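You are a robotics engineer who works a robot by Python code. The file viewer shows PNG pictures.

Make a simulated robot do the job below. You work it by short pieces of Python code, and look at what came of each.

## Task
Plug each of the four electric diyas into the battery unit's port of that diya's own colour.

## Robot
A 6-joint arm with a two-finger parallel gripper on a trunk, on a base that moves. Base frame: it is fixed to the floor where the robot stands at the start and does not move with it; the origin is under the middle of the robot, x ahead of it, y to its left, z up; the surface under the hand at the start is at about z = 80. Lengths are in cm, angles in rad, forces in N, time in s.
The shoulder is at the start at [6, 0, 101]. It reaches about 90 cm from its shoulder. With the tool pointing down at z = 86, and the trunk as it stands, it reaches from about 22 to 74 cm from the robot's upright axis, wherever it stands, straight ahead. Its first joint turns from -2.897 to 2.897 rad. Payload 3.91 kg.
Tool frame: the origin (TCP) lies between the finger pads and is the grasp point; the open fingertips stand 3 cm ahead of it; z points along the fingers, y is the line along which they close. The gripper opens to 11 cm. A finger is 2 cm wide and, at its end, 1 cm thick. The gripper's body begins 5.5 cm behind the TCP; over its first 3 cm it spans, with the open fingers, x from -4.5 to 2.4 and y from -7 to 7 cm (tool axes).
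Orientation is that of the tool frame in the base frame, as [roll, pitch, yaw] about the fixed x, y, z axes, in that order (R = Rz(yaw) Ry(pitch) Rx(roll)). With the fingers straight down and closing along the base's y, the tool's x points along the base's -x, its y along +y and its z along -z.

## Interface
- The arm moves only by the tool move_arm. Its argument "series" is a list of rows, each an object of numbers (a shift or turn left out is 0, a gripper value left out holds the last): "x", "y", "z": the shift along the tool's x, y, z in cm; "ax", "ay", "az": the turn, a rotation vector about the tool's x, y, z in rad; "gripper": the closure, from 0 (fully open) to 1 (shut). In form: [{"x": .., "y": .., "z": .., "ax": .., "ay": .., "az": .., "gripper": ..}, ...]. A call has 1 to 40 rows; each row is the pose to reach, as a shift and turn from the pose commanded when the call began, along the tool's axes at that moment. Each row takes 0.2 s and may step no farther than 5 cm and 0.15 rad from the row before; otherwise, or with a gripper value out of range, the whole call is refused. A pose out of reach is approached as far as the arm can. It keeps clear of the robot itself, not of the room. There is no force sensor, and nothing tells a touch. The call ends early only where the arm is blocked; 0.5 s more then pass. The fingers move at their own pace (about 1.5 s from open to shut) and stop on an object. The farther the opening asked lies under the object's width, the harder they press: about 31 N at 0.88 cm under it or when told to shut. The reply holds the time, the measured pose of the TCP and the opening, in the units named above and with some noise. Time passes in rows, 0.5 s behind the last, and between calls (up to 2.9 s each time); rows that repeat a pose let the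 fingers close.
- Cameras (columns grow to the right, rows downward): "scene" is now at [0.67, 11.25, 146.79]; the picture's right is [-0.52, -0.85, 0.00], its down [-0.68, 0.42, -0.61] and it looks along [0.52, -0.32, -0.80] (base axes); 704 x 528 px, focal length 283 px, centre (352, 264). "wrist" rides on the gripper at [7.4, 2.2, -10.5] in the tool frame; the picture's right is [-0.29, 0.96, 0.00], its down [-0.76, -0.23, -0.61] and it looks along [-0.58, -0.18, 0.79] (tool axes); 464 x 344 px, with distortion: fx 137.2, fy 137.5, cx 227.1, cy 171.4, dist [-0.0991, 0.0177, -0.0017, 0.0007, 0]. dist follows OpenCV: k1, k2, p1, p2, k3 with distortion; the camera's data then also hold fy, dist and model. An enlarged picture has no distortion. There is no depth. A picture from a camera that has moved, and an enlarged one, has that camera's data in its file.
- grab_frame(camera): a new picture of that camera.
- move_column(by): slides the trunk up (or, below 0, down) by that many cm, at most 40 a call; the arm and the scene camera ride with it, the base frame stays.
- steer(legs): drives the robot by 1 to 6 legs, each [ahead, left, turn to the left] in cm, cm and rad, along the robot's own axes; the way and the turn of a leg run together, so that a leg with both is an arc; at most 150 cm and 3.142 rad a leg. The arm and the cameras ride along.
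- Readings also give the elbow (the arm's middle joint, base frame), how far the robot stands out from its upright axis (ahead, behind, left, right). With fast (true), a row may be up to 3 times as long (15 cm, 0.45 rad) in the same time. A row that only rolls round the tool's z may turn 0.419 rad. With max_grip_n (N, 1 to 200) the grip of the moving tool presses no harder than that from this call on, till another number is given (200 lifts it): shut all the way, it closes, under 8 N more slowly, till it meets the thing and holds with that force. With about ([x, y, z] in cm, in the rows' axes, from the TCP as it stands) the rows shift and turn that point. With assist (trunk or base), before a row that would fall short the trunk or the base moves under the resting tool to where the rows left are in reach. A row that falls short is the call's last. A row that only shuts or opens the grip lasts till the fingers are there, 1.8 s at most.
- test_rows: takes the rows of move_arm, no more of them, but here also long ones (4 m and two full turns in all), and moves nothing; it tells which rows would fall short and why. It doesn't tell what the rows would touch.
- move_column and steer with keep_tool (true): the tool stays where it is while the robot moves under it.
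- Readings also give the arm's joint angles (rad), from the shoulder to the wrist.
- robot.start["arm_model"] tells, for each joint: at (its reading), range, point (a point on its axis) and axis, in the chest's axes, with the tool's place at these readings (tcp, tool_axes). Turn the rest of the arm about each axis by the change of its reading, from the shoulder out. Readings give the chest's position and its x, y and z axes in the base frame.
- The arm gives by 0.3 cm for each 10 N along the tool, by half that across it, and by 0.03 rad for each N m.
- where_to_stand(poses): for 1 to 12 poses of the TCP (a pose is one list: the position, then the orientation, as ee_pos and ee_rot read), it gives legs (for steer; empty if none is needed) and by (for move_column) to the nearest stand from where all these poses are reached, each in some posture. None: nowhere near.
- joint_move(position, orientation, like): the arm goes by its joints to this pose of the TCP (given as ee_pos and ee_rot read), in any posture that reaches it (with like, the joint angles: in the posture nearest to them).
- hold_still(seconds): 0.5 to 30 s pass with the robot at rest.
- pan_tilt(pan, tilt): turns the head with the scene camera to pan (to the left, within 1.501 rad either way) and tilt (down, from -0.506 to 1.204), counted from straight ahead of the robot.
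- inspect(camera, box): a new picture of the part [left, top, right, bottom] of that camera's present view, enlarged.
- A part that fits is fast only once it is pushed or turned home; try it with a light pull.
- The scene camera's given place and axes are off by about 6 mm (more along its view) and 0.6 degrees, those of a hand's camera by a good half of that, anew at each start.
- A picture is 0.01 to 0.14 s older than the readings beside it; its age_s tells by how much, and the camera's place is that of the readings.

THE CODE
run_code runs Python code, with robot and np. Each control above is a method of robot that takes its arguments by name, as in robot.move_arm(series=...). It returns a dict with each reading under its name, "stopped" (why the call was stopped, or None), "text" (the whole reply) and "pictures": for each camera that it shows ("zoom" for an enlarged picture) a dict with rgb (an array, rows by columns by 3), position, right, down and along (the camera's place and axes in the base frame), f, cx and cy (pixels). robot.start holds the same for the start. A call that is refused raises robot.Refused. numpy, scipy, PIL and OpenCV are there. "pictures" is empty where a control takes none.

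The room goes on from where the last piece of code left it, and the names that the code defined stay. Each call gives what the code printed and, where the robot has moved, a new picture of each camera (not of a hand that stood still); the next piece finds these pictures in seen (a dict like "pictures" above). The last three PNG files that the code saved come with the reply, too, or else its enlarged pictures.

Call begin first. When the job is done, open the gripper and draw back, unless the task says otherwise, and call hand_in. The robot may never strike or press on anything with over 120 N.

Request:
begin()

```text
The code runs in /workdir/runs/start0.
time: 0.0
ee_pos: [39.37, -5.82, 110.04]
ee_rot: [3.141, 0.0, 3.141]
width: 10.98
joint angles: [0.176, 0.105, 0.0, 1.585, 0.0, 1.452, -0.176]
elbow: [6.79, 0.26, 137.88]
trunk travel left (down, up): [-45.0, 14.0]
robot x, y, heading: [0.13, 0.08, -0.003]
stands out: [43.8, 29.6, 29.6, 29.6]
chest position: [-0.09, -0.04, 100.9]
chest axes: [[1.0, 0.0, -0.0002], [0.0, 1.0, -0.0003], [0.0002, 0.0003, 1.0]]
head pan, tilt: [-0.552, 0.922]
at 0 s; pictures: scene, wrist
```

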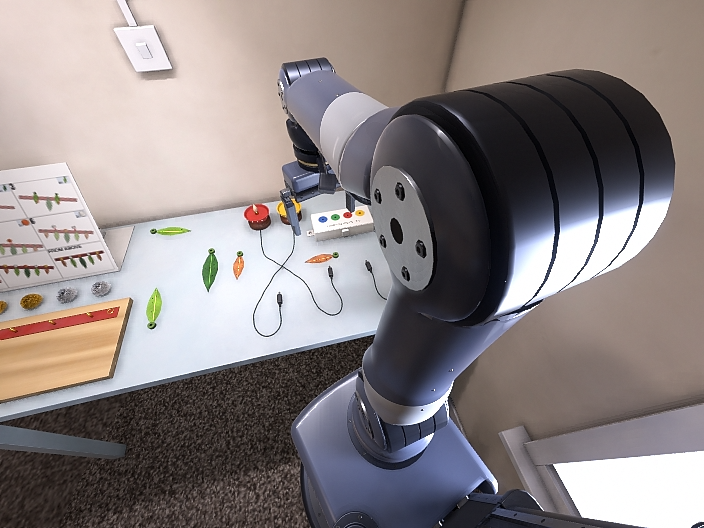

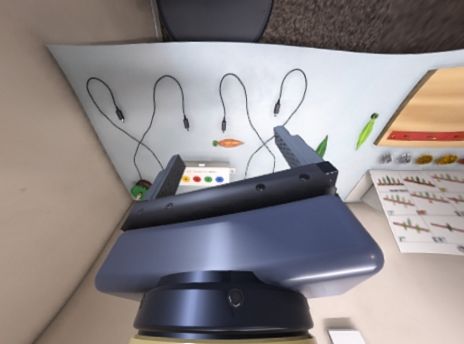

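```python
import json
for k,v in robot.start.items():
    if k not in('pictures',): print(k, v)
for c,p in robot.start['pictures'].items():
    print(c,{k:v for k,v in p.items() if k!='rgb'})
r=robot.inspect(camera='scene',box=[230,180,400,350])
r=robot.inspect(camera='wrist',box=[70,50,330,230])
print(r['text'])
```

```text
stopped None
text time: 0.0
ee_pos: [39.37, -5.82, 110.04]
ee_rot: [3.141, 0.0, 3.141]
width: 10.98
joint angles: [0.176, 0.105, 0.0, 1.585, 0.0, 1.452, -0.176]
elbow: [6.79, 0.26, 137.88]
trunk travel left (down, up): [-45.0, 14.0]
robot x, y, heading: [0.13, 0.08, -0.003]
stands out: [43.8, 29.6, 29.6, 29.6]
chest position: [-0.09, -0.04, 100.9]
chest axes: [[1.0, 0.0, -0.0002], [0.0, 1.0, -0.0003], [0.0002, 0.0003, 1.0]]
head pan, tilt: [-0.552, 0.922]
time 0.0
ee_pos [39.37, -5.82, 110.04]
ee_rot [3.141, 0.0, 3.141]
width 10.98
joint angles [0.176, 0.105, 0.0, 1.585, 0.0, 1.452, -0.176]
elbow [6.79, 0.26, 137.88]
trunk travel left (down, up) [-45.0, 14.0]
robot x, y, heading [0.13, 0.08, -0.003]
stands out [43.8, 29.6, 29.6, 29.6]
chest position [-0.09, -0.04, 100.9]
chest axes [[1.0, 0.0, -0.0002], [0.0, 1.0, -0.0003], [0.0002, 0.0003, 1.0]]
head pan, tilt [-0.552, 0.922]
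arm_model {'at': [0.17575, 0.10472, 0.0, 1.58476, -0.00017, 1.45194, -0.17575], 'range': [[-2.86234, 2.86234], [-1.46608, 2.05949], [0.0, 0.0], [0.03491, 2.6529], [-2.86234, 2.86234], [-2.00713, 2.00713], [-3.00197, 3.00197]], 'point': [[5.98, -0.03, -16.55], [5.98, -0.03, 0.02], [7.1, -0.24, 10.88], [6.77, -0.19, 36.53], [16.94, -1.99, 32.28], [39.28, -5.96, 29.58], [39.28, -5.96, 22.58]], 'axis': [[0.0002, 0.0003, -1.0], [0.1749, 0.9846, 0.0004], [0.0, 0.0, 0.0], [0.1749, 0.9846, 0.0004], [0.9777, -0.1736, -0.1182], [0.1749, 0.9846, 0.0001], [0.0003, 0.0001, -1.0]], 'slides': [False, False, False, False, False, False, False], 'tcp': [39.28, -5.96, 9.08], 'tool_axes': [[-1.0, 0.0001, -0.0003], [0.0001, 1.0, 0.0001], [0.0003, 0.0001, -1.0]]}
scene {'position': array([  0.67,  11.25, 146.79]), 'right': array([-5.234e-01, -8.521e-01,  4.000e-04]), 'down': array([-0.6785,  0.4165, -0.6051]), 'along': array([ 0.5154, -0.317 , -0.7962]), 'f': 282.8, 'cx': 352.0, 'cy': 264.0, 'age_s': 0.036}
wrist {'position': array([ 31.9 ,  -3.77, 120.57]), 'right': array([ 0.2898,  0.957 , -0.0013]), 'down': array([ 0.7604, -0.2294,  0.6077]), 'along': array([ 0.5812, -0.1771, -0.7941]), 'f': 137.2, 'cx': 227.1, 'cy': 171.4, 'fy': 137.5, 'dist': array([-0.0991,  0.0177, -0.0017,  0.0007,  0.    ]), 'model': 'radial', 'age_s': 0.033}
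1.56 times; it has an f, cx and cy of its own
at 0 s; pictures: 002_zoom.png, 003_zoom.png
```

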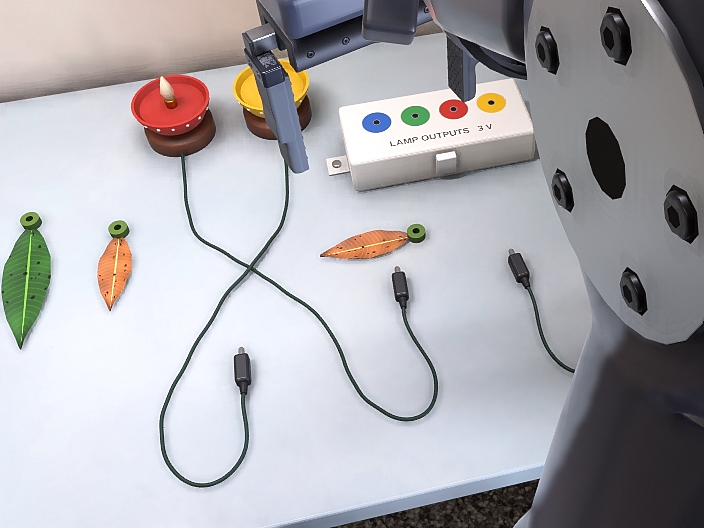

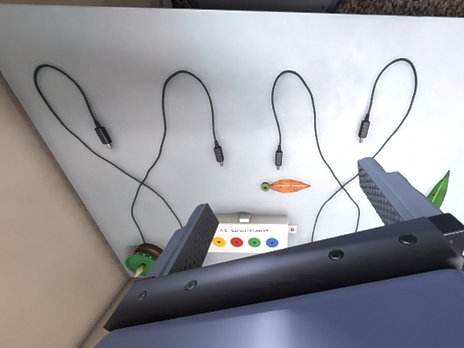

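```python
import cv2
from PIL import Image
from scipy.spatial.transform import Rotation as Rot
np.set_printoptions(precision=3,suppress=True,linewidth=150)
def Rm(rpy): return Rot.from_euler('xyz',rpy).as_matrix()
def ray(p,u,v):
    if 'dist' in p and p['dist'] is not None and np.any(p['dist']):
        K=np.array([[p['f'],0,p['cx']],[0,p.get('fy',p['f']),p['cy']],[0,0,1]])
        n=cv2.undistortPointsIter(np.array([[[u,v]]],float),K,np.array(p['dist']),None,None,(3,100,1e-9))[0,0]
    else: n=[(u-p['cx'])/p['f'],(v-p['cy'])/p.get('fy',p['f'])]
    d=np.array(p['along'])+n[0]*np.array(p['right'])+n[1]*np.array(p['down'])
    return np.array(p['position'],float),d/np.linalg.norm(d)
def onz(p,u,v,z=80):
    o,d=ray(p,u,v); return o+d*(z-o[2])/d[2]
def proj(p,X):
    d=np.array(X,float)-p['position']; a=d@p['along']; x=d@p['right']/a; y=d@p['down']/a
    if 'dist' in p and p['dist'] is not None and np.any(p['dist']):
        k1,k2,p1,p2,k3=p['dist']; r2=x*x+y*y; k=1+k1*r2+k2*r2*r2+k3*r2**3
        x,y=x*k+2*p1*x*y+p2*(r2+2*x*x), y*k+p1*(r2+2*y*y)+2*p2*x*y
    return np.array([p['cx']+p['f']*x,p['cy']+p.get('fy',p['f'])*y])
def tri(obs):
    A=np.zeros((3,3));b=np.zeros(3);rs=[]
    for p,u,v in obs:
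        o,d=ray(p,u,v);M=np.eye(3)-np.outer(d,d);A+=M;b+=M@o;rs.append((o,M))
    X=np.linalg.solve(A,b); return X,[round(float(np.linalg.norm(M@(X-o))),3) for o,M in rs]
S0=robot.start['pictures']['scene'];W0=robot.start['pictures']['wrist']
for n,(u,v) in dict(p1=(280,299),p2=(331,272),p3=(368,266),boxport=(342,216),red=(258,224),edge=(300,350),wall=(230,210)).items(): print(n,onz(S0,u,v,80.5))
for n,(u,v) in dict(p1=(277,107),p2=(224,124),p3=(186,123),p4=(120,115),green=(140,190),corner=(48,44),corner2=(132,200)).items(): print(n,onz(W0,u,v,80.5))
print(r['pictures']['zoom'].keys())
print({k:v for k,v in r['pictures']['zoom'].items() if k!='rgb'})
```

```text
p1 [43.637  7.559 80.5  ]
p2 [44.28  -8.469 80.5  ]
p3 [ 40.503 -18.751  80.5  ]
boxport [ 62.712 -22.928  80.5  ]
red [73.917  2.606 80.5  ]
edge [28.078  8.974 80.5  ]
wall [85.452  8.433 80.5  ]
p1 [43.772  7.028 80.5  ]
p2 [44.242 -8.518 80.5  ]
p3 [ 40.597 -19.118  80.5  ]
p4 [ 31.917 -37.144  80.5  ]
green [ 60.072 -51.681  80.5  ]
corner [ 13.464 -42.116  80.5  ]
corner2 [ 64.54  -60.277  80.5  ]
dict_keys(['position', 'right', 'down', 'along', 'f', 'cx', 'cy', 'age_s', 'rgb'])
{'position': array([ 31.9 ,  -3.77, 120.57]), 'right': array([ 0.29 ,  0.957, -0.001]), 'down': array([ 0.76 , -0.229,  0.608]), 'along': array([ 0.581, -0.177, -0.794]), 'f': 213.6, 'cx': 283.7, 'cy': 229.9, 'age_s': 0.033}
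at 0 s; pictures: none, as the robot has not moved
```

```python
ST={'r':robot.start}
CMD={'p':np.array(robot.start['ee_pos'],float),'R':Rm(robot.start['ee_rot'])}
def upd(r):
    ST['r']=r; return r
def meas():
    r=ST['r']; return np.array(r['ee_pos'],float),Rm(r['ee_rot'])
def Rdown(yaw=0): return Rot.from_euler('z',yaw).as_matrix()@np.diag([-1.,1,-1])
def mkrows(wps,step=3.0,astep=0.12,p0=None,R0=None):
    if p0 is None: p0,R0=CMD['p'],CMD['R']
    rows=[];pp,RR=p0,R0
    for w in wps:
        p,R=np.array(w[0],float),w[1]
        rv=Rot.from_matrix(RR.T@R).as_rotvec()
        n=max(1,int(np.ceil(max(np.linalg.norm(p-pp)/step,np.linalg.norm(rv)/astep))))
        for i in range(1,n+1):
            pi=pp+(p-pp)*i/n; Ri=RR@Rot.from_rotvec(rv*i/n).as_matrix()
            rows.append((pi,Ri))
        pp,RR=p,R
    return rows
def rel(rows,p0,R0,g=None):
    out=[]
    for p,R in rows:
        s=R0.T@(p-p0);a=Rot.from_matrix(R0.T@R).as_rotvec()
        d=dict(x=s[0],y=s[1],z=s[2],ax=a[0],ay=a[1],az=a[2])
        d={k:float(v) for k,v in d.items()}
        if g is not None:d['gripper']=float(g)
        out.append(d)
    return out
def brief(r): 
    print('t',r['time'],'pos',r['ee_pos'],'rot',r['ee_rot'],'w',r['width'],'q',r['joint angles'],'stop',r['stopped'])
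def path(wps,step=3.0,astep=0.12,g=None,quiet=False,**kw):
    rows=mkrows(wps,step,astep)
    while rows:
        ch,rows=rows[:40],rows[40:]
        r=upd(robot.move_arm(series=rel(ch,CMD['p'],CMD['R'],g),**kw))
        p,R=meas()
        if r['stopped'] or np.linalg.norm(p-ch[-1][0])>1.0:
            print('SHORT',r['text']); CMD['p'],CMD['R']=p,R; return r
        CMD['p'],CMD['R']=ch[-1]
    if not quiet: brief(r)
    return r
def go(p=None,R=None,**kw):
    return path([(CMD['p'] if p is None else p,CMD['R'] if R is None else R)],**kw)
def test(wps):
    r=robot.test_rows(series=rel([(np.array(p,float),R) for p,R in wps],CMD['p'],CMD['R'])); print(r['text']); return r
def grip(g,**kw):
    r=upd(robot.move_arm(series=[dict(gripper=float(g))],**kw)); brief(r); return r
def save(p,name): Image.fromarray(p['rgb'] if isinstance(p,dict) else p).save(name)
def zoom(cam,box):
    return robot.inspect(camera=cam,box=[int(round(b)) for b in box])['pictures']['zoom']
def frame(cam): return robot.grab_frame(camera=cam)['pictures'][cam]
r=go([60,-25,108],Rdown(-0.28))
print(r['text'])
```

```text
t 3.0 pos [59.93, -25.14, 107.94] rot [3.141, 0.001, 2.866] w 10.98 q [0.438, 0.862, 0.0, 0.571, 0.002, 1.705, -0.162] stop None
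time: 3.0
ee_pos: [59.93, -25.14, 107.94]
ee_rot: [3.141, 0.001, 2.866]
width: 10.98
joint angles: [0.438, 0.862, 0.0, 0.571, 0.002, 1.705, -0.162]
elbow: [29.41, -10.99, 126.97]
joints allow a turn about the tool's z of: [3.142, -2.793]
trunk travel left (down, up): [-45.0, 14.0]
robot x, y, heading: [0.13, 0.08, -0.003]
stands out: [65.1, 29.6, 29.6, 32.2]
chest position: [0.06, -0.03, 100.98]
chest axes: [[1.0, 0.0, -0.001], [0.0, 1.0, 0.0002], [0.001, -0.0002, 1.0]]
head pan, tilt: [-0.552, 0.922]
at 3 s; pictures: scene, wrist
```

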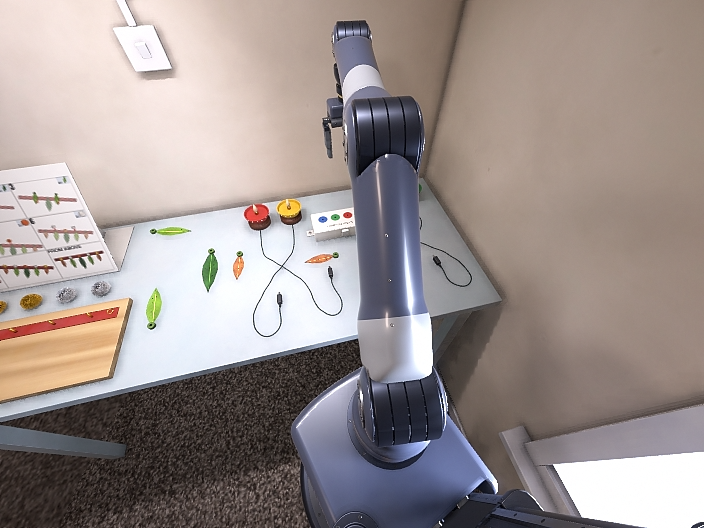

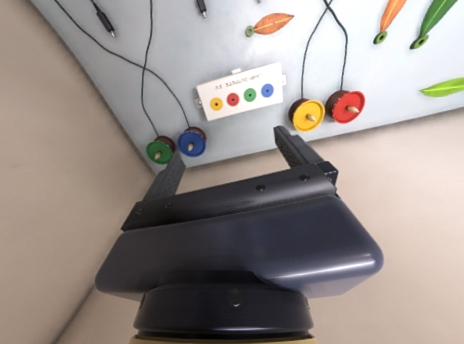

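```python
A_box=zoom('wrist',[190,55,300,136])
A_right=zoom('wrist',[50,0,280,170])
A_sbox=zoom('scene',[300,195,375,251])
A_W=seen['wrist'];A_S=seen['scene']
```

```text
at 3 s; pictures: 006_zoom.png, 007_zoom.png, 008_zoom.png
```

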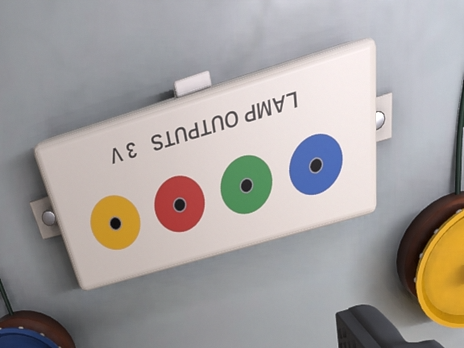

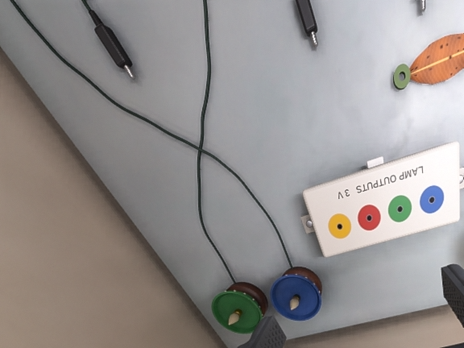

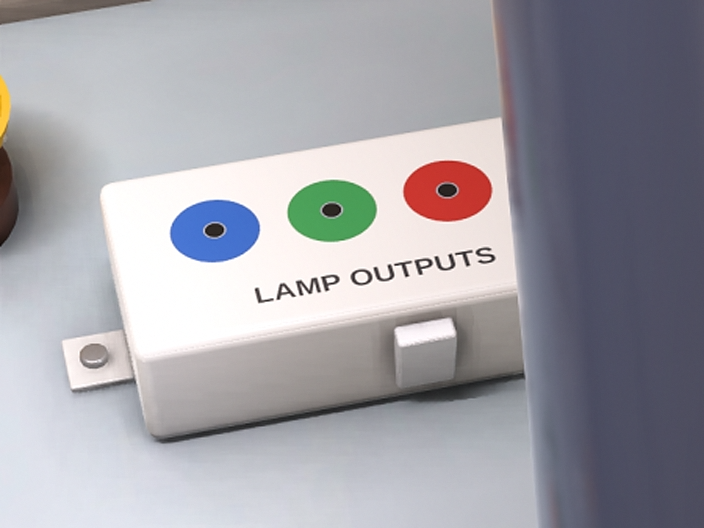

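```python
B_cross=zoom('scene',[255,240,315,285])
B_p=zoom('scene',[265,255,355,322])
r=go([58,-2,100],Rdown(-0.28))
B_W=frame('wrist')
B_z=zoom('wrist',[120,0,340,163])
```

```text
t 5.8 pos [57.97, -2.29, 100.07] rot [3.141, 0.001, 2.866] w 10.98 q [0.045, 0.658, 0.0, 1.157, 0.0, 1.325, 0.232] stop None
at 6 s; pictures: scene, wrist, 009_zoom.png, 010_zoom.png, 013_zoom.png
```

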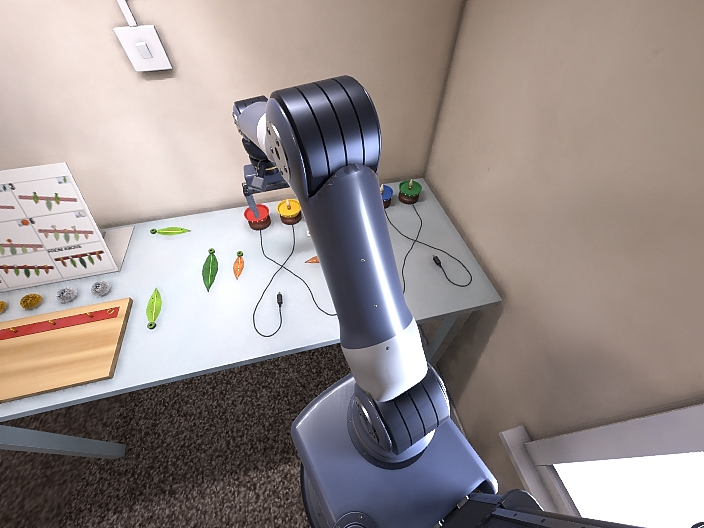

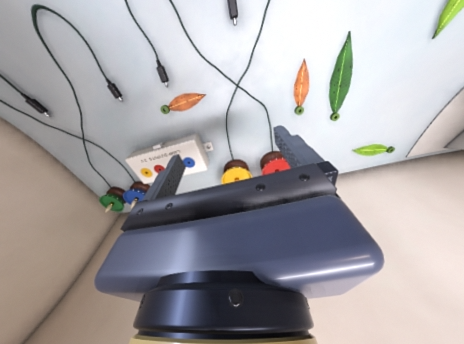

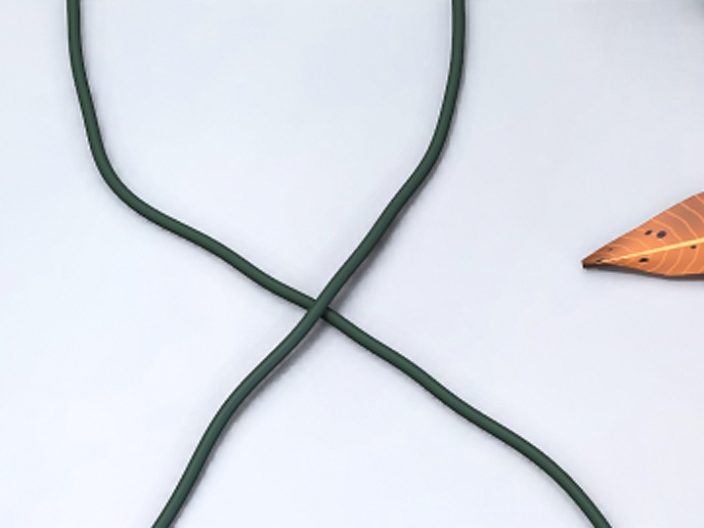

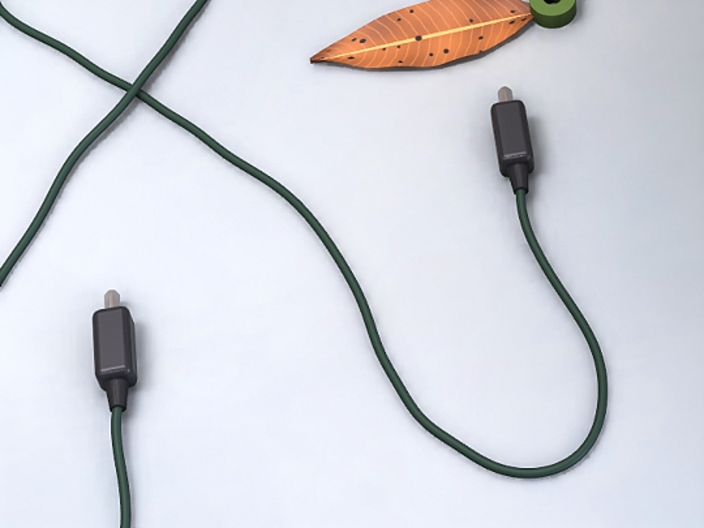

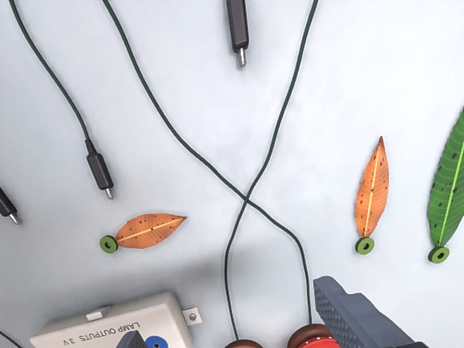

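```python
C_cross=zoom('scene',[395,222,440,256])
C_right=zoom('scene',[360,170,520,300])
C_left=zoom('scene',[190,190,350,345])
B_S=seen['scene']
```

```text
at 6 s; pictures: 015_zoom.png, 016_zoom.png, 017_zoom.png
```

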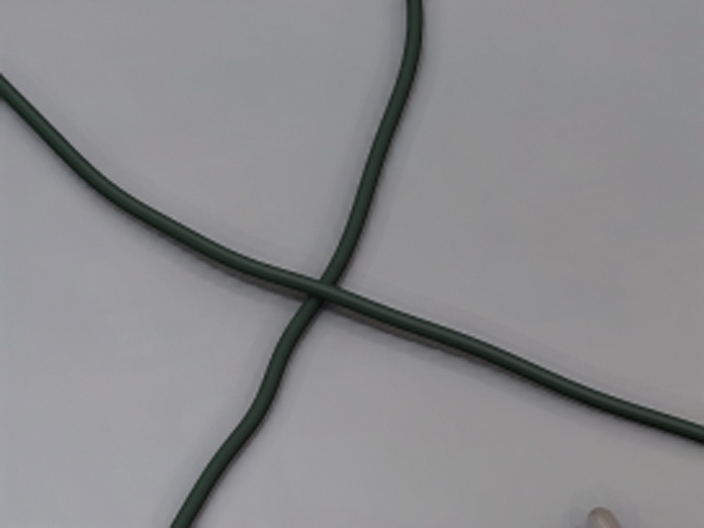

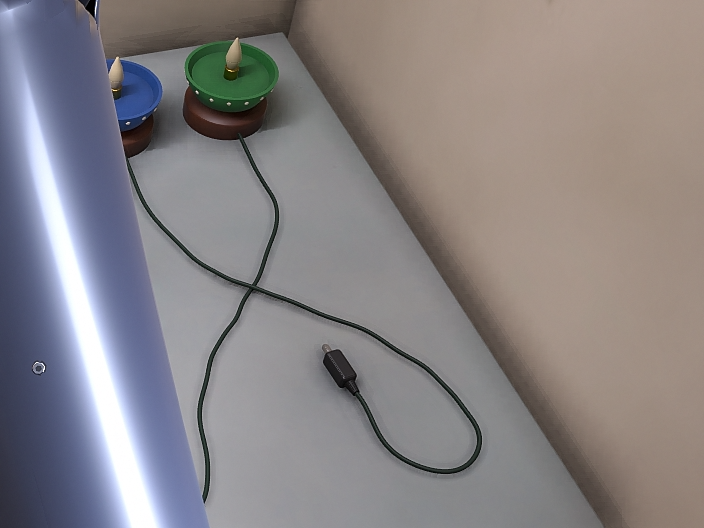

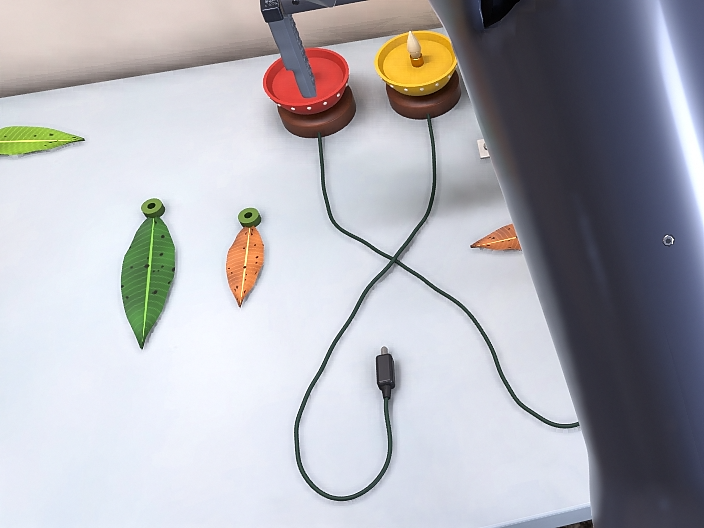

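```python
def projN(p,X):
    d=X-p['position']; a=d@p['along']; x=d@p['right']/a; y=d@p['down']/a
    if 'dist' in p and p['dist'] is not None and np.any(p['dist']):
        k1,k2,p1,p2,k3=p['dist']; r2=x*x+y*y; k=1+k1*r2+k2*r2*r2+k3*r2**3
        x,y=x*k+2*p1*x*y+p2*(r2+2*x*x), y*k+p1*(r2+2*y*y)+2*p2*x*y
    u=p['cx']+p['f']*x; v=p['cy']+p.get('fy',p['f'])*y
    u=np.where(a>0,u,-1e3); return u,v
def ortho(p,xr=(10,90),yr=(-65,30),s=10,z=80,grid=10):
    xs=np.arange(xr[1],xr[0],-1/s); ys=np.arange(yr[1],yr[0],-1/s)
    X=np.stack(np.broadcast_arrays(xs[:,None],ys[None,:],z),-1).astype(float)
    u,v=projN(p,X)
    im=cv2.remap(np.ascontiguousarray(p['rgb']),u.astype('f4'),v.astype('f4'),cv2.INTER_CUBIC)
    if grid:
        for x in np.arange(np.ceil(xr[0]/grid)*grid,xr[1],grid):
            j=int(round((xr[1]-x)*s)); cv2.line(im,(0,j),(im.shape[1],j),(255,0,255),1); cv2.putText(im,'%g'%x,(2,j-2),0,0.4,(255,0,0),1)
        for y in np.arange(np.ceil(yr[0]/grid)*grid,yr[1],grid):
            i=int(round((yr[1]-y)*s)); cv2.line(im,(i,0),(i,im.shape[0]),(255,0,255),1); cv2.putText(im,'%g'%y,(i+2,12),0,0.4,(255,0,0),1)
    return im
a=ortho(A_S);b=ortho(B_S)
m=a.copy(); 
save(a,'oa.png');save(b,'ob.png');save(ortho(W0),'ow.png')
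for n,w,s in [('blue',(316,165),(214,230)),('green',(246,185),(331.5,210)),('red',(179.5,205),(447.5,190)),('screw',(379,119),(94,354))]:
    print(n,tri([(A_box,*w),(A_sbox,*s)]))
```

```text
blue (array([ 61.638, -15.375,  83.625]), [0.045, 0.045])
green (array([ 60.352, -19.226,  83.685]), [0.042, 0.042])
red (array([ 59.122, -23.07 ,  83.715]), [0.013, 0.013])
screw (array([ 62.33 , -10.585,  79.603]), [0.028, 0.028])
at 6 s; pictures: oa.png, ob.png, ow.png
```

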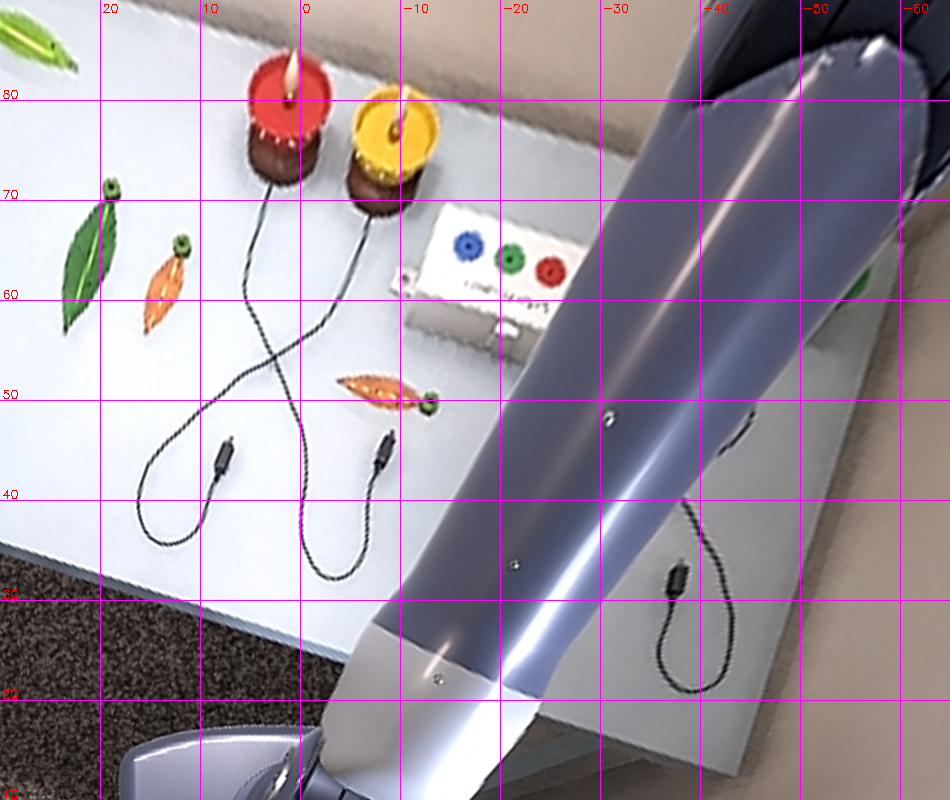

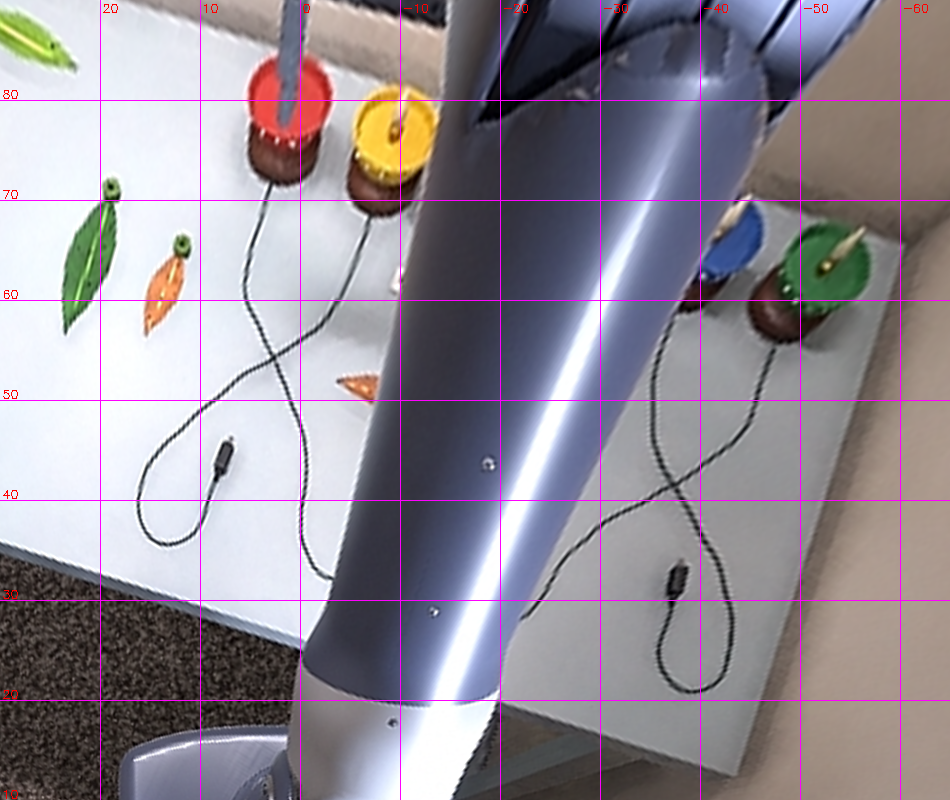

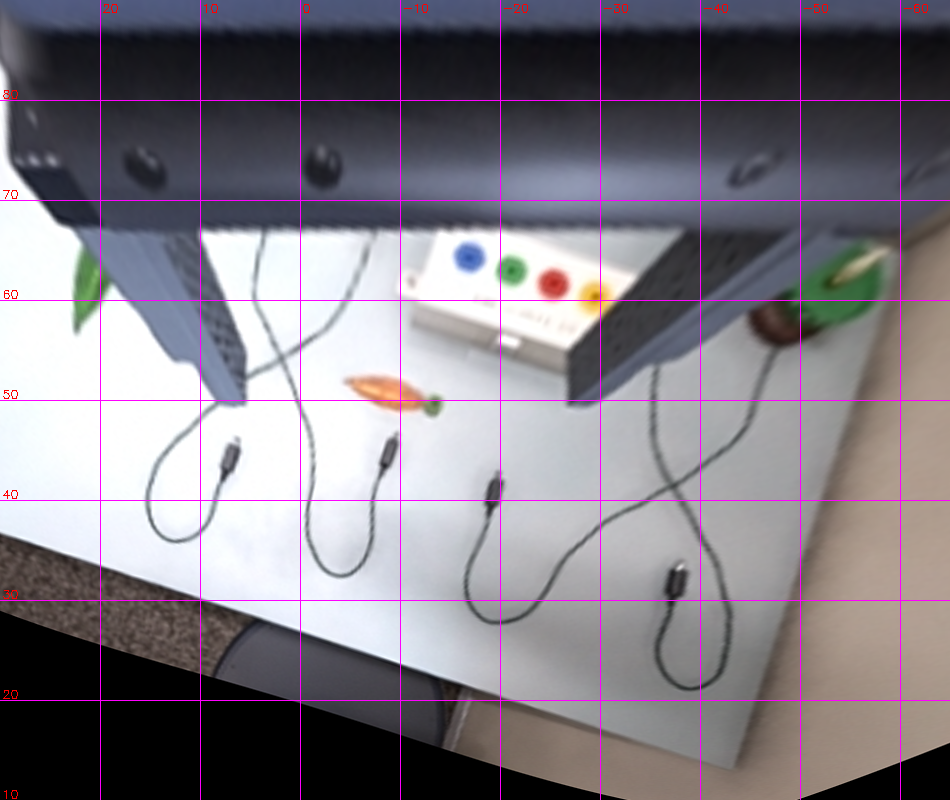

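```python
from scipy.optimize import least_squares
AM=robot.start['arm_model'];JI=[0,1,3,4,5,6]
Q0=np.array(AM['at'])[JI];QR=np.array(AM['range'])[JI];PT=np.array(AM['point'])[JI];AX=np.array(AM['axis'])[JI];AX/=np.linalg.norm(AX,axis=1)[:,None]
def chest():
    r=ST['r'];return np.array(r['chest position']),np.array(r['chest axes']).T
def fk(q,ch=None,pts=False):
    cp,cR=chest() if ch is None else ch
    R=cR.copy();t=cp.copy();P=[]
    for i in range(6):
        Ri=Rot.from_rotvec(AX[i]*(q[i]-Q0[i])).as_matrix()
        P.append(R@PT[i]+t)
        t=t+R@(PT[i]-Ri@PT[i]);R=R@Ri
    o=(R@np.array(AM['tcp'])+t,R@np.array(AM['tool_axes']).T)
    return o+(np.array(P),) if pts else o
def qnow(): return np.array(ST['r']['joint angles'])[JI]
def ik(p,R,q0,ch=None):
    def f(q):
        a,b=fk(q,ch);return np.r_[a-p,30*Rot.from_matrix(R.T@b).as_rotvec()]
    s=least_squares(f,np.clip(q0,QR[:,0]+1e-3,QR[:,1]-1e-3),bounds=(QR[:,0],QR[:,1]),xtol=1e-6,ftol=1e-6)
    return s.x,np.linalg.norm(s.fun)
def ikall(p,R,ch=None):
    out=[]
    a=-np.arctan2(p[1],p[0]-6)
    for q4,q5,q6 in [(a4,a5,a6) for a4 in(-2,0,2) for a5 in(-1,1) for a6 in(-2,2)]:
        q,e=ik(np.array(p,float),R,np.array([a,0.5,1.6,q4,q5,q6]),ch)
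        if e<0.05 and not any(np.abs(q-o).max()<0.05 for o in out): out.append(q)
    return out
def Rtool(az,el,camtop):
    z=np.array([np.cos(az)*np.cos(el),np.sin(az)*np.cos(el),-np.sin(el)])
    x=np.array([np.cos(az)*np.sin(el),np.sin(az)*np.sin(el),np.cos(el)])
    if not camtop:x=-x
    return np.c_[x,np.cross(z,x),z]
print(fk(qnow()),meas())
e=np.radians(40)
for n,p,az in [('Y',(42,8,82.9),-0.25),('R',(43,-8,82.9),-0.3),('G',(39,-19,82.9),-0.2),('B',(30,-37.5,82.9),-0.2)]:
    for q in ikall(p,Rtool(az,e,True)): print(n,q,fk(q,pts=True)[2][[2,4]].round(0).tolist())
for az in (-0.3,0.3,0.7,1.0):
  for n,p in [('B',(61,-16,89)),('Y',(57,-28,89))]:
    for q in ikall(p,Rtool(az,np.pi/2-e,False)): print('ins',az,n,q,fk(q,pts=True)[2][[2,4]].round(0).tolist())
```

```text
(array([ 57.764,  -2.198, 100.012]), array([[-0.962,  0.274,  0.001],
       [ 0.274,  0.962, -0.   ],
       [-0.001,  0.   , -1.   ]])) (array([ 57.97,  -2.29, 100.07]), array([[-0.962,  0.272,  0.001],
       [ 0.272,  0.962,  0.   ],
       [-0.001,  0.001, -1.   ]]))
Y [-0.515  0.742  2.267 -2.289  0.782 -0.13 ] [[26.0, 11.0, 130.0], [27.0, 12.0, 96.0]]
G [0.739 0.742 2.269 2.536 0.763 0.097] [[23.0, -15.0, 130.0], [24.0, -16.0, 96.0]]
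B [ 1.327  0.82   1.9   -1.517 -0.766 -2.58 ] [[12.0, -24.0, 128.0], [15.0, -34.0, 96.0]]
B [1.327 0.82  1.9   1.625 0.766 0.562] [[12.0, -24.0, 128.0], [15.0, -34.0, 96.0]]
ins -0.3 B [ 0.281  0.726  1.608 -0.111  0.109  0.125] [[27.0, -6.0, 130.0], [48.0, -12.0, 105.0]]
ins -0.3 Y [ 0.563  0.75   1.561 -2.287 -0.224  2.097] [[25.0, -12.0, 130.0], [44.0, -24.0, 105.0]]
ins -0.3 Y [ 0.563  0.75   1.561  0.853  0.224 -1.044] [[25.0, -12.0, 130.0], [44.0, -24.0, 105.0]]
ins 0.3 B [ 0.442  0.778  1.505 -2.125 -0.536  1.584] [[27.0, -10.0, 129.0], [48.0, -20.0, 105.0]]
ins 0.3 B [ 0.441  0.778  1.505  1.016  0.536 -1.558] [[27.0, -10.0, 129.0], [48.0, -20.0, 105.0]]
ins 0.3 Y [ 0.695  0.839  1.383 -2.204 -0.734  1.483] [[25.0, -16.0, 127.0], [44.0, -32.0, 105.0]]
ins 0.3 Y [ 0.695  0.839  1.383  0.937  0.734 -1.658] [[25.0, -16.0, 127.0], [44.0, -32.0, 105.0]]
ins 0.7 B [ 0.502  0.864  1.333 -2.25  -0.88   1.37 ] [[29.0, -12.0, 127.0], [51.0, -24.0, 105.0]]
ins 0.7 B [ 0.502  0.864  1.333  0.892  0.88  -1.771] [[29.0, -12.0, 127.0], [51.0, -24.0, 105.0]]
ins 0.7 Y [ 0.73   0.944  1.172 -2.333 -1.077  1.292] [[27.0, -18.0, 125.0], [47.0, -36.0, 105.0]]
ins 0.7 Y [ 0.73   0.944  1.172  0.809  1.077 -1.849] [[27.0, -18.0, 125.0], [47.0, -36.0, 105.0]]
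ins 1.0 B [ 0.517  0.947  1.165 -2.353 -1.132  1.237] [[30.0, -14.0, 125.0], [54.0, -27.0, 105.0]]
ins 1.0 B [ 0.517  0.948  1.165  0.788  1.132 -1.905] [[30.0, -14.0, 125.0], [54.0, -27.0, 105.0]]
ins 1.0 Y [ 0.73   1.039  0.98  -2.428 -1.328  1.159] [[28.0, -20.0, 122.0], [50.0, -39.0, 105.0]]
ins 1.0 Y [ 0.73   1.039  0.98   0.713  1.328 -1.982] [[28.0, -20.0, 122.0], [50.0, -39.0, 105.0]]
at 6 s; pictures: none, as the robot has not moved
```

```python
PORT={'blue':np.array([61.64,-15.38,84.]),'green':np.array([60.35,-19.23,84.]),'red':np.array([59.12,-23.07,84.]),'yellow':np.array([57.85,-26.9,84.])}
def zoomat(cam,X,half,base=None):
    b=base or frame(cam); u,v=proj(b,X); H,W=b['rgb'].shape[:2]; hv=half*H/W
    u=min(max(u,half),W-half);v=min(max(v,hv),H-hv)
    return zoom(cam,[u-half,v-hv,u+half,v+hv])
def findports(p):
    im=p['rgb'];hsv=cv2.cvtColor(im,cv2.COLOR_RGB2HSV);h,s,v=[hsv[...,i].astype(int) for i in range(3)]
    M={'blue':(h>100)&(h<125)&(s>130),'green':(h>50)&(h<85)&(s>90),'red':((h<8)|(h>170))&(s>130),'yellow':(h>15)&(h<32)&(s>130)}
    out={}
    for n,m in M.items():
        cs,hi=cv2.findContours((m&(v>70)).astype('u1'),cv2.RETR_CCOMP,cv2.CHAIN_APPROX_NONE)
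        best=None;pr=proj(p,PORT[n]);sc=p['f']/np.linalg.norm(PORT[n]-p['position'])
        for c in cs:
            if len(c)<20: continue
            (x,y),(a,b),an=cv2.fitEllipse(c)
            if np.hypot(x-pr[0],y-pr[1])<1.8*sc and 2.2*sc<max(a,b)<4.5*sc and abs(cv2.contourArea(c)/(np.pi*a*b/4)-1)<0.04:
                best=c[:,0,:].astype(float)
        if best is not None:
            # back-project the rim on the horizontal plane, fit a circle, and project its centre
            P=np.array([onz(p,u+0.5,v_+0.5,PORT[n][2]) for u,v_ in best])[:,:2]
            A=np.c_[2*P,np.ones(len(P))];s_=np.linalg.lstsq(A,(P**2).sum(1),rcond=None)[0]
            rad=np.sqrt(s_[2]+s_[0]**2+s_[1]**2)
            out[n]=(proj(p,[s_[0],s_[1],PORT[n][2]]),rad)
    return out
print(findports(A_box),findports(A_sbox))
C=np.array([59.7,-21.1,84])
CAL=[]
def calshot():
    r=upd(robot.hold_still(seconds=0.6))
    b=frame('wrist');d=np.linalg.norm(C-b['position'])
    z=zoomat('wrist',C,max(40,137*12/d),b);f=findports(z)
    CAL.append(dict(z=z,pose=meas(),f=f,b=b));print(meas()[0],{k:(v[0].round(1).tolist(),round(v[1],2)) for k,v in f.items()})
for p,R in [([61,-21,100],Rdown(-0.3)),([58,-19,98],Rdown(-1.5)),([59,-19,99],Rdown(1.0))]:
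    go(p,R);calshot()
```

```text
{'blue': (array([315.912, 165.388]), np.float64(1.391477326112069)), 'green': (array([246.305, 185.468]), np.float64(1.4001660903440087)), 'red': (array([179.475, 204.69 ]), np.float64(1.4261150032886332)), 'yellow': (array([115.445, 223.227]), np.float64(1.4463434810279518))} {'blue': (array([215.065, 230.695]), np.float64(1.4486368474069986)), 'green': (array([332.142, 210.461]), np.float64(1.4519865284619848)), 'red': (array([447.696, 190.516]), np.float64(1.4668795437463922))}
t 7.9 pos [61.02, -21.42, 100.01] rot [3.14, -0.002, 2.849] w 10.98 q [0.372, 0.869, 0.0, 0.799, 0.002, 1.475, -0.079] stop None
[ 61.02 -21.29 100.01] {'blue': ([347.7, 146.5], np.float64(1.41)), 'green': ([268.3, 170.9], np.float64(1.42)), 'red': ([193.1, 194.0], np.float64(1.44)), 'yellow': ([121.7, 215.9], np.float64(1.45))}
t 10.9 pos [58.01, -19.28, 97.97] rot [-3.135, 0.003, 1.641] w 10.98 q [0.354, 0.777, 0.0, 1.023, -0.003, 1.347, 1.148] stop None
[ 58.03 -19.28  97.99] {'blue': ([247.0, 46.7], np.float64(1.41)), 'green': ([233.2, 138.3], np.float64(1.41)), 'red': ([221.9, 212.9], np.float64(1.42)), 'yellow': ([212.6, 274.7], np.float64(1.43))}
t 16.1 pos [58.93, -19.12, 98.95] rot [-3.141, 0.0, -2.141] w 10.98 q [0.347, 0.791, 0.0, 0.967, 0.0, 1.384, -1.349] stop None
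[ 58.94 -19.13  98.94] {'blue': ([288.5, 274.1], np.float64(1.39)), 'green': ([251.2, 216.2], np.float64(1.4)), 'red': ([207.2, 148.0], np.float64(1.43)), 'yellow': ([155.1, 66.7], np.float64(1.45))}
at 17 s; pictures: scene, wrist, 021_zoom.png, 025_zoom.png, 029_zoom.png
```

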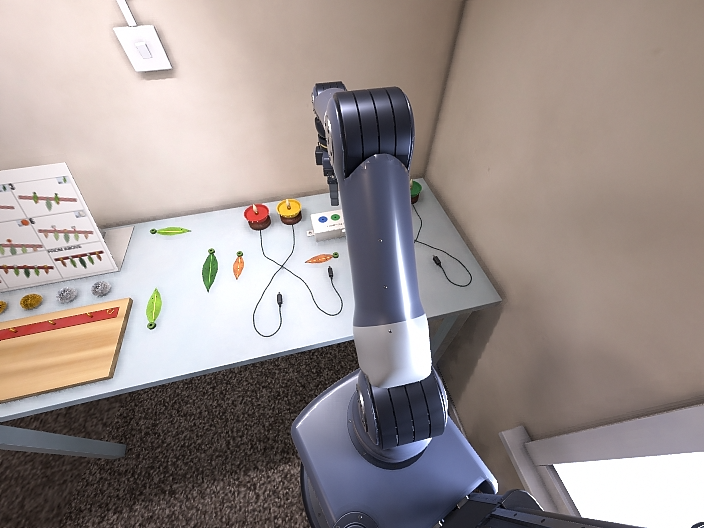

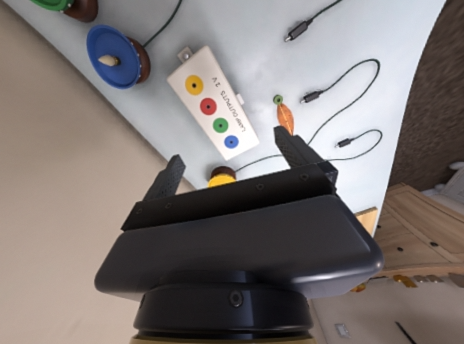

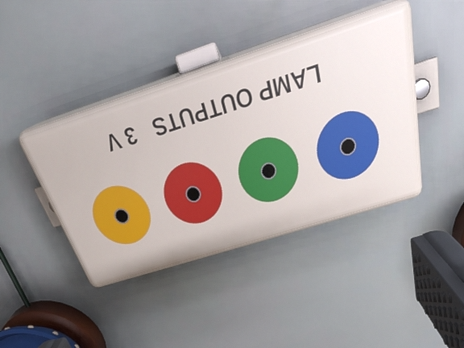

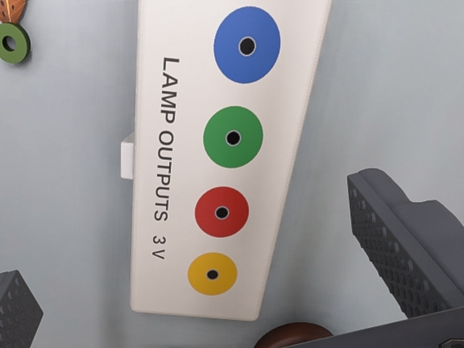

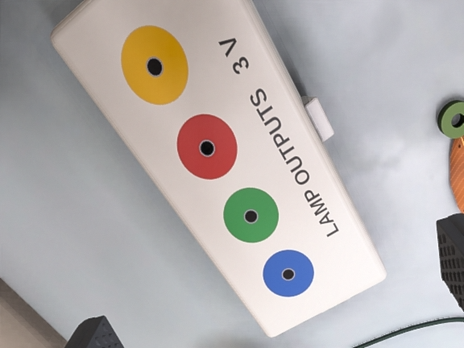

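```python
EL=np.radians(50)
for p,R in [([55,-24,97],Rtool(0.7,EL,False)),([57,-22,93],Rtool(0.4,EL,False)),([53,-19,96],Rtool(-0.3,np.radians(70),False)),([50,-24,102],Rtool(0.3,np.radians(60),False))]:
    go(p,R);calshot()
def camrel(c):
    p,R=c['pose'];z=c['z'];Rc=np.c_[z['right'],z['down'],z['along']]
    return R.T@(z['position']-p),R.T@Rc
for c in CAL: print(camrel(c)[0],Rot.from_matrix(camrel(c)[1]).as_rotvec())
def corr(p,x):
    Rc=np.c_[p['right'],p['down'],p['along']];q=dict(p)
    q['position']=np.array(p['position'])+Rc@x[:3];Rn=Rc@Rot.from_rotvec(x[3:6]).as_matrix()
    q['right'],q['down'],q['along']=Rn.T;return q
names=list(PORT)
def res(x):
    out=[]
    for c in CAL:
        z=corr(c['z'],x[:6])
        for n,(uv,_) in c['f'].items():
            X=x[6+3*names.index(n):9+3*names.index(n)];o,d=ray(z,*uv);out+=list(np.cross(X-o,d))
    return np.r_[out,x[:3]*0.03/0.35,x[3:6]*0.03/0.006]
s=least_squares(res,np.r_[np.zeros(6),np.concatenate([PORT[n] for n in names])])
print(s.x[:6],s.x[6:].reshape(4,3),np.sqrt(np.mean(s.fun**2)))
print(np.sqrt(np.diag(np.linalg.inv(s.jac.T@s.jac)))*0.03)
```

```text
t 18.5 pos [54.95, -24.19, 97.12] rot [-3.136, 0.699, -2.437] w 10.98 q [0.7, 0.721, 0.0, 1.306, 0.782, 1.117, -1.759] stop None
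[ 54.9  -24.22  97.2 ] {'blue': ([306.3, 232.1], np.float64(1.36)), 'green': ([260.3, 206.8], np.float64(1.39)), 'red': ([201.8, 174.5], np.float64(1.42)), 'yellow': ([124.6, 131.8], np.float64(1.45))}
t 20.1 pos [56.89, -22.18, 92.87] rot [3.139, 0.696, -2.744] w 10.98 q [0.613, 0.714, 0.0, 1.468, 0.899, 0.771, -1.62] stop None
[ 56.86 -22.24  92.97] {'blue': ([321.6, 210.7], np.float64(1.34)), 'green': ([267.4, 200.4], np.float64(1.38)), 'red': ([201.0, 187.8], np.float64(1.42)), 'yellow': ([117.8, 172.0], np.float64(1.45))}
t 23.2 pos [53.05, -19.21, 95.83] rot [-3.139, 0.351, 2.847] w 10.98 q [0.403, 0.524, 0.0, 1.55, 0.056, 0.717, -0.143] stop None
[ 52.95 -19.13  95.99] {'blue': ([342.6, 153.3], np.float64(1.4)), 'green': ([266.5, 173.8], np.float64(1.4)), 'red': ([194.1, 193.5], np.float64(1.42)), 'yellow': ([125.4, 212.1], np.float64(1.43))}
t 25.4 pos [50.02, -24.04, 101.98] rot [-3.139, 0.527, -2.841] w 10.98 q [0.672, 0.457, 0.0, 1.494, 0.536, 0.944, -1.236] stop None
[ 49.98 -24.15 102.13] {'blue': ([333.2, 207.2], np.float64(1.4)), 'green': ([267.6, 194.3], np.float64(1.41)), 'red': ([195.1, 180.1], np.float64(1.43)), 'yellow': ([114.9, 164.5], np.float64(1.45))}
[  7.376   2.047 -10.465] [-0.45  -0.606  1.791]
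[  7.268   2.13  -10.294] [-0.449 -0.606  1.791]
[  7.452   2.154 -10.403] [-0.453 -0.606  1.79 ]
[  7.505   2.169 -10.419] [-0.449 -0.609  1.791]
[  7.248   2.299 -10.376] [-0.448 -0.607  1.79 ]
[  7.351   2.064 -10.375] [-0.454 -0.608  1.791]
[  7.38    2.216 -10.442] [-0.45  -0.608  1.791]
[ 0.161  0.535 -0.082  0.004  0.002 -0.001] [[ 61.703 -15.472  84.605]
 [ 60.491 -19.199  84.609]
 [ 59.281 -22.926  84.613]
 [ 58.073 -26.648  84.613]] 0.03405759240743668
[0.044 0.054 0.075 0.002 0.002 0.003 0.022 0.021 0.036 0.019 0.015 0.034 0.022 0.019 0.034 0.029 0.029 0.034]
at 26 s; pictures: scene, wrist, 038_zoom.png, 042_zoom.png, 046_zoom.png
```

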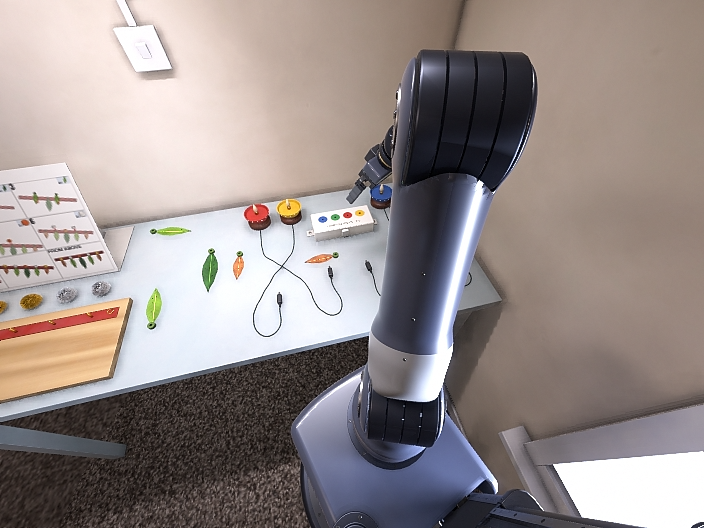

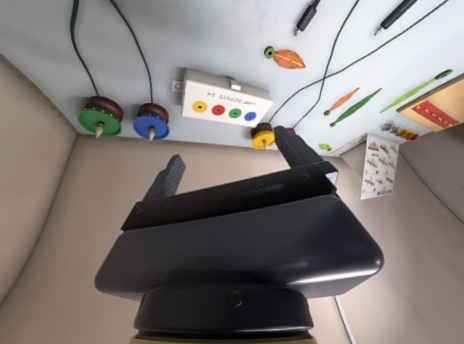

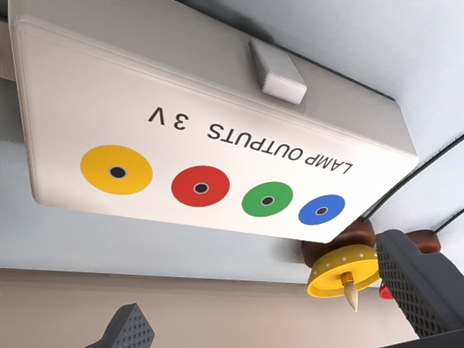

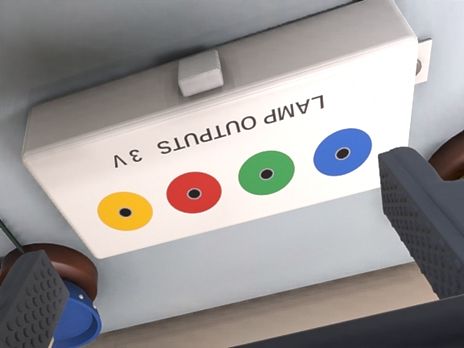

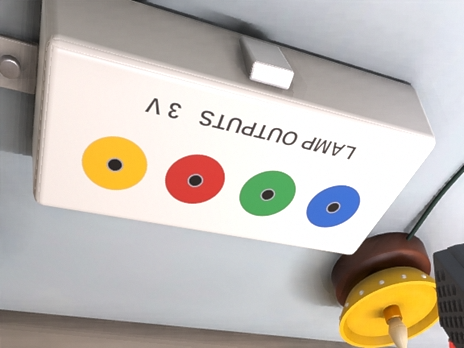

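```python
XW=s.x[:6].copy()
for i,n in enumerate(names): PORT[n]=s.x[6+3*i:9+3*i].copy()
def W(p): return corr(p,XW)
for i in range(5):
    r=upd(robot.hold_still(seconds=0.5));b=frame('wrist');print(r['ee_pos'],r['ee_rot'],b['position'],b['along'],r['joint angles'])
S_box=zoom('scene',[290,180,407,268]);S_full=frame('scene')
print(findports(S_box),[proj(S_box,PORT[n]) for n in names])
go([44,-20,97],Rdown(-0.3));upd(robot.hold_still(seconds=0.6))
G1=W(zoomat('wrist',[41,-19.3,80.7],39))
go([50,-27,95],Rdown(-1.2));upd(robot.hold_still(seconds=0.6))
G2=W(zoomat('wrist',[41,-19.3,80.7],39))
```

```text
[49.98, -24.15, 102.13] [-3.139, 0.525, -2.841] [ 38.22 -25.46 107.45] [ 0.914  0.096 -0.394] [0.672, 0.457, 0.0, 1.491, 0.534, 0.946, -1.236]
[49.98, -24.15, 102.13] [-3.139, 0.525, -2.841] [ 38.22 -25.46 107.45] [ 0.914  0.096 -0.394] [0.672, 0.457, 0.0, 1.491, 0.534, 0.946, -1.236]
[49.98, -24.15, 102.13] [-3.139, 0.525, -2.841] [ 38.22 -25.46 107.45] [ 0.914  0.096 -0.394] [0.672, 0.457, 0.0, 1.491, 0.534, 0.946, -1.236]
[49.98, -24.15, 102.13] [-3.139, 0.525, -2.841] [ 38.22 -25.46 107.45] [ 0.914  0.096 -0.394] [0.672, 0.457, 0.0, 1.491, 0.534, 0.946, -1.236]
[49.98, -24.15, 102.13] [-3.139, 0.525, -2.841] [ 38.22 -25.46 107.45] [ 0.914  0.096 -0.394] [0.672, 0.457, 0.0, 1.491, 0.534, 0.948, -1.236]
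{'blue': (array([198.232, 236.901]), np.float64(1.4250514636228468)), 'green': (array([273.025, 223.922]), np.float64(1.4254851315057044)), 'red': (array([346.885, 211.164]), np.float64(1.4391834533676962)), 'yellow': (array([419.731, 198.576]), np.float64(1.4502822485356996))} [array([197.973, 221.241]), array([270.926, 209.138]), array([342.979, 197.168]), array([414.054, 185.406])]
t 30.3 pos [44.12, -20.0, 96.88] rot [3.141, 0.003, 2.838] w 10.98 q [0.485, 0.473, 0.0, 1.546, 0.0, 1.119, -0.182] stop None
t 33.0 pos [50.22, -27.0, 95.04] rot [-3.14, -0.005, 1.94] w 10.98 q [0.552, 0.71, 0.0, 1.23, 0.002, 1.204, 0.649] stop None
at 34 s; pictures: scene, wrist, 058_zoom.png, 063_zoom.png, 067_zoom.png
```

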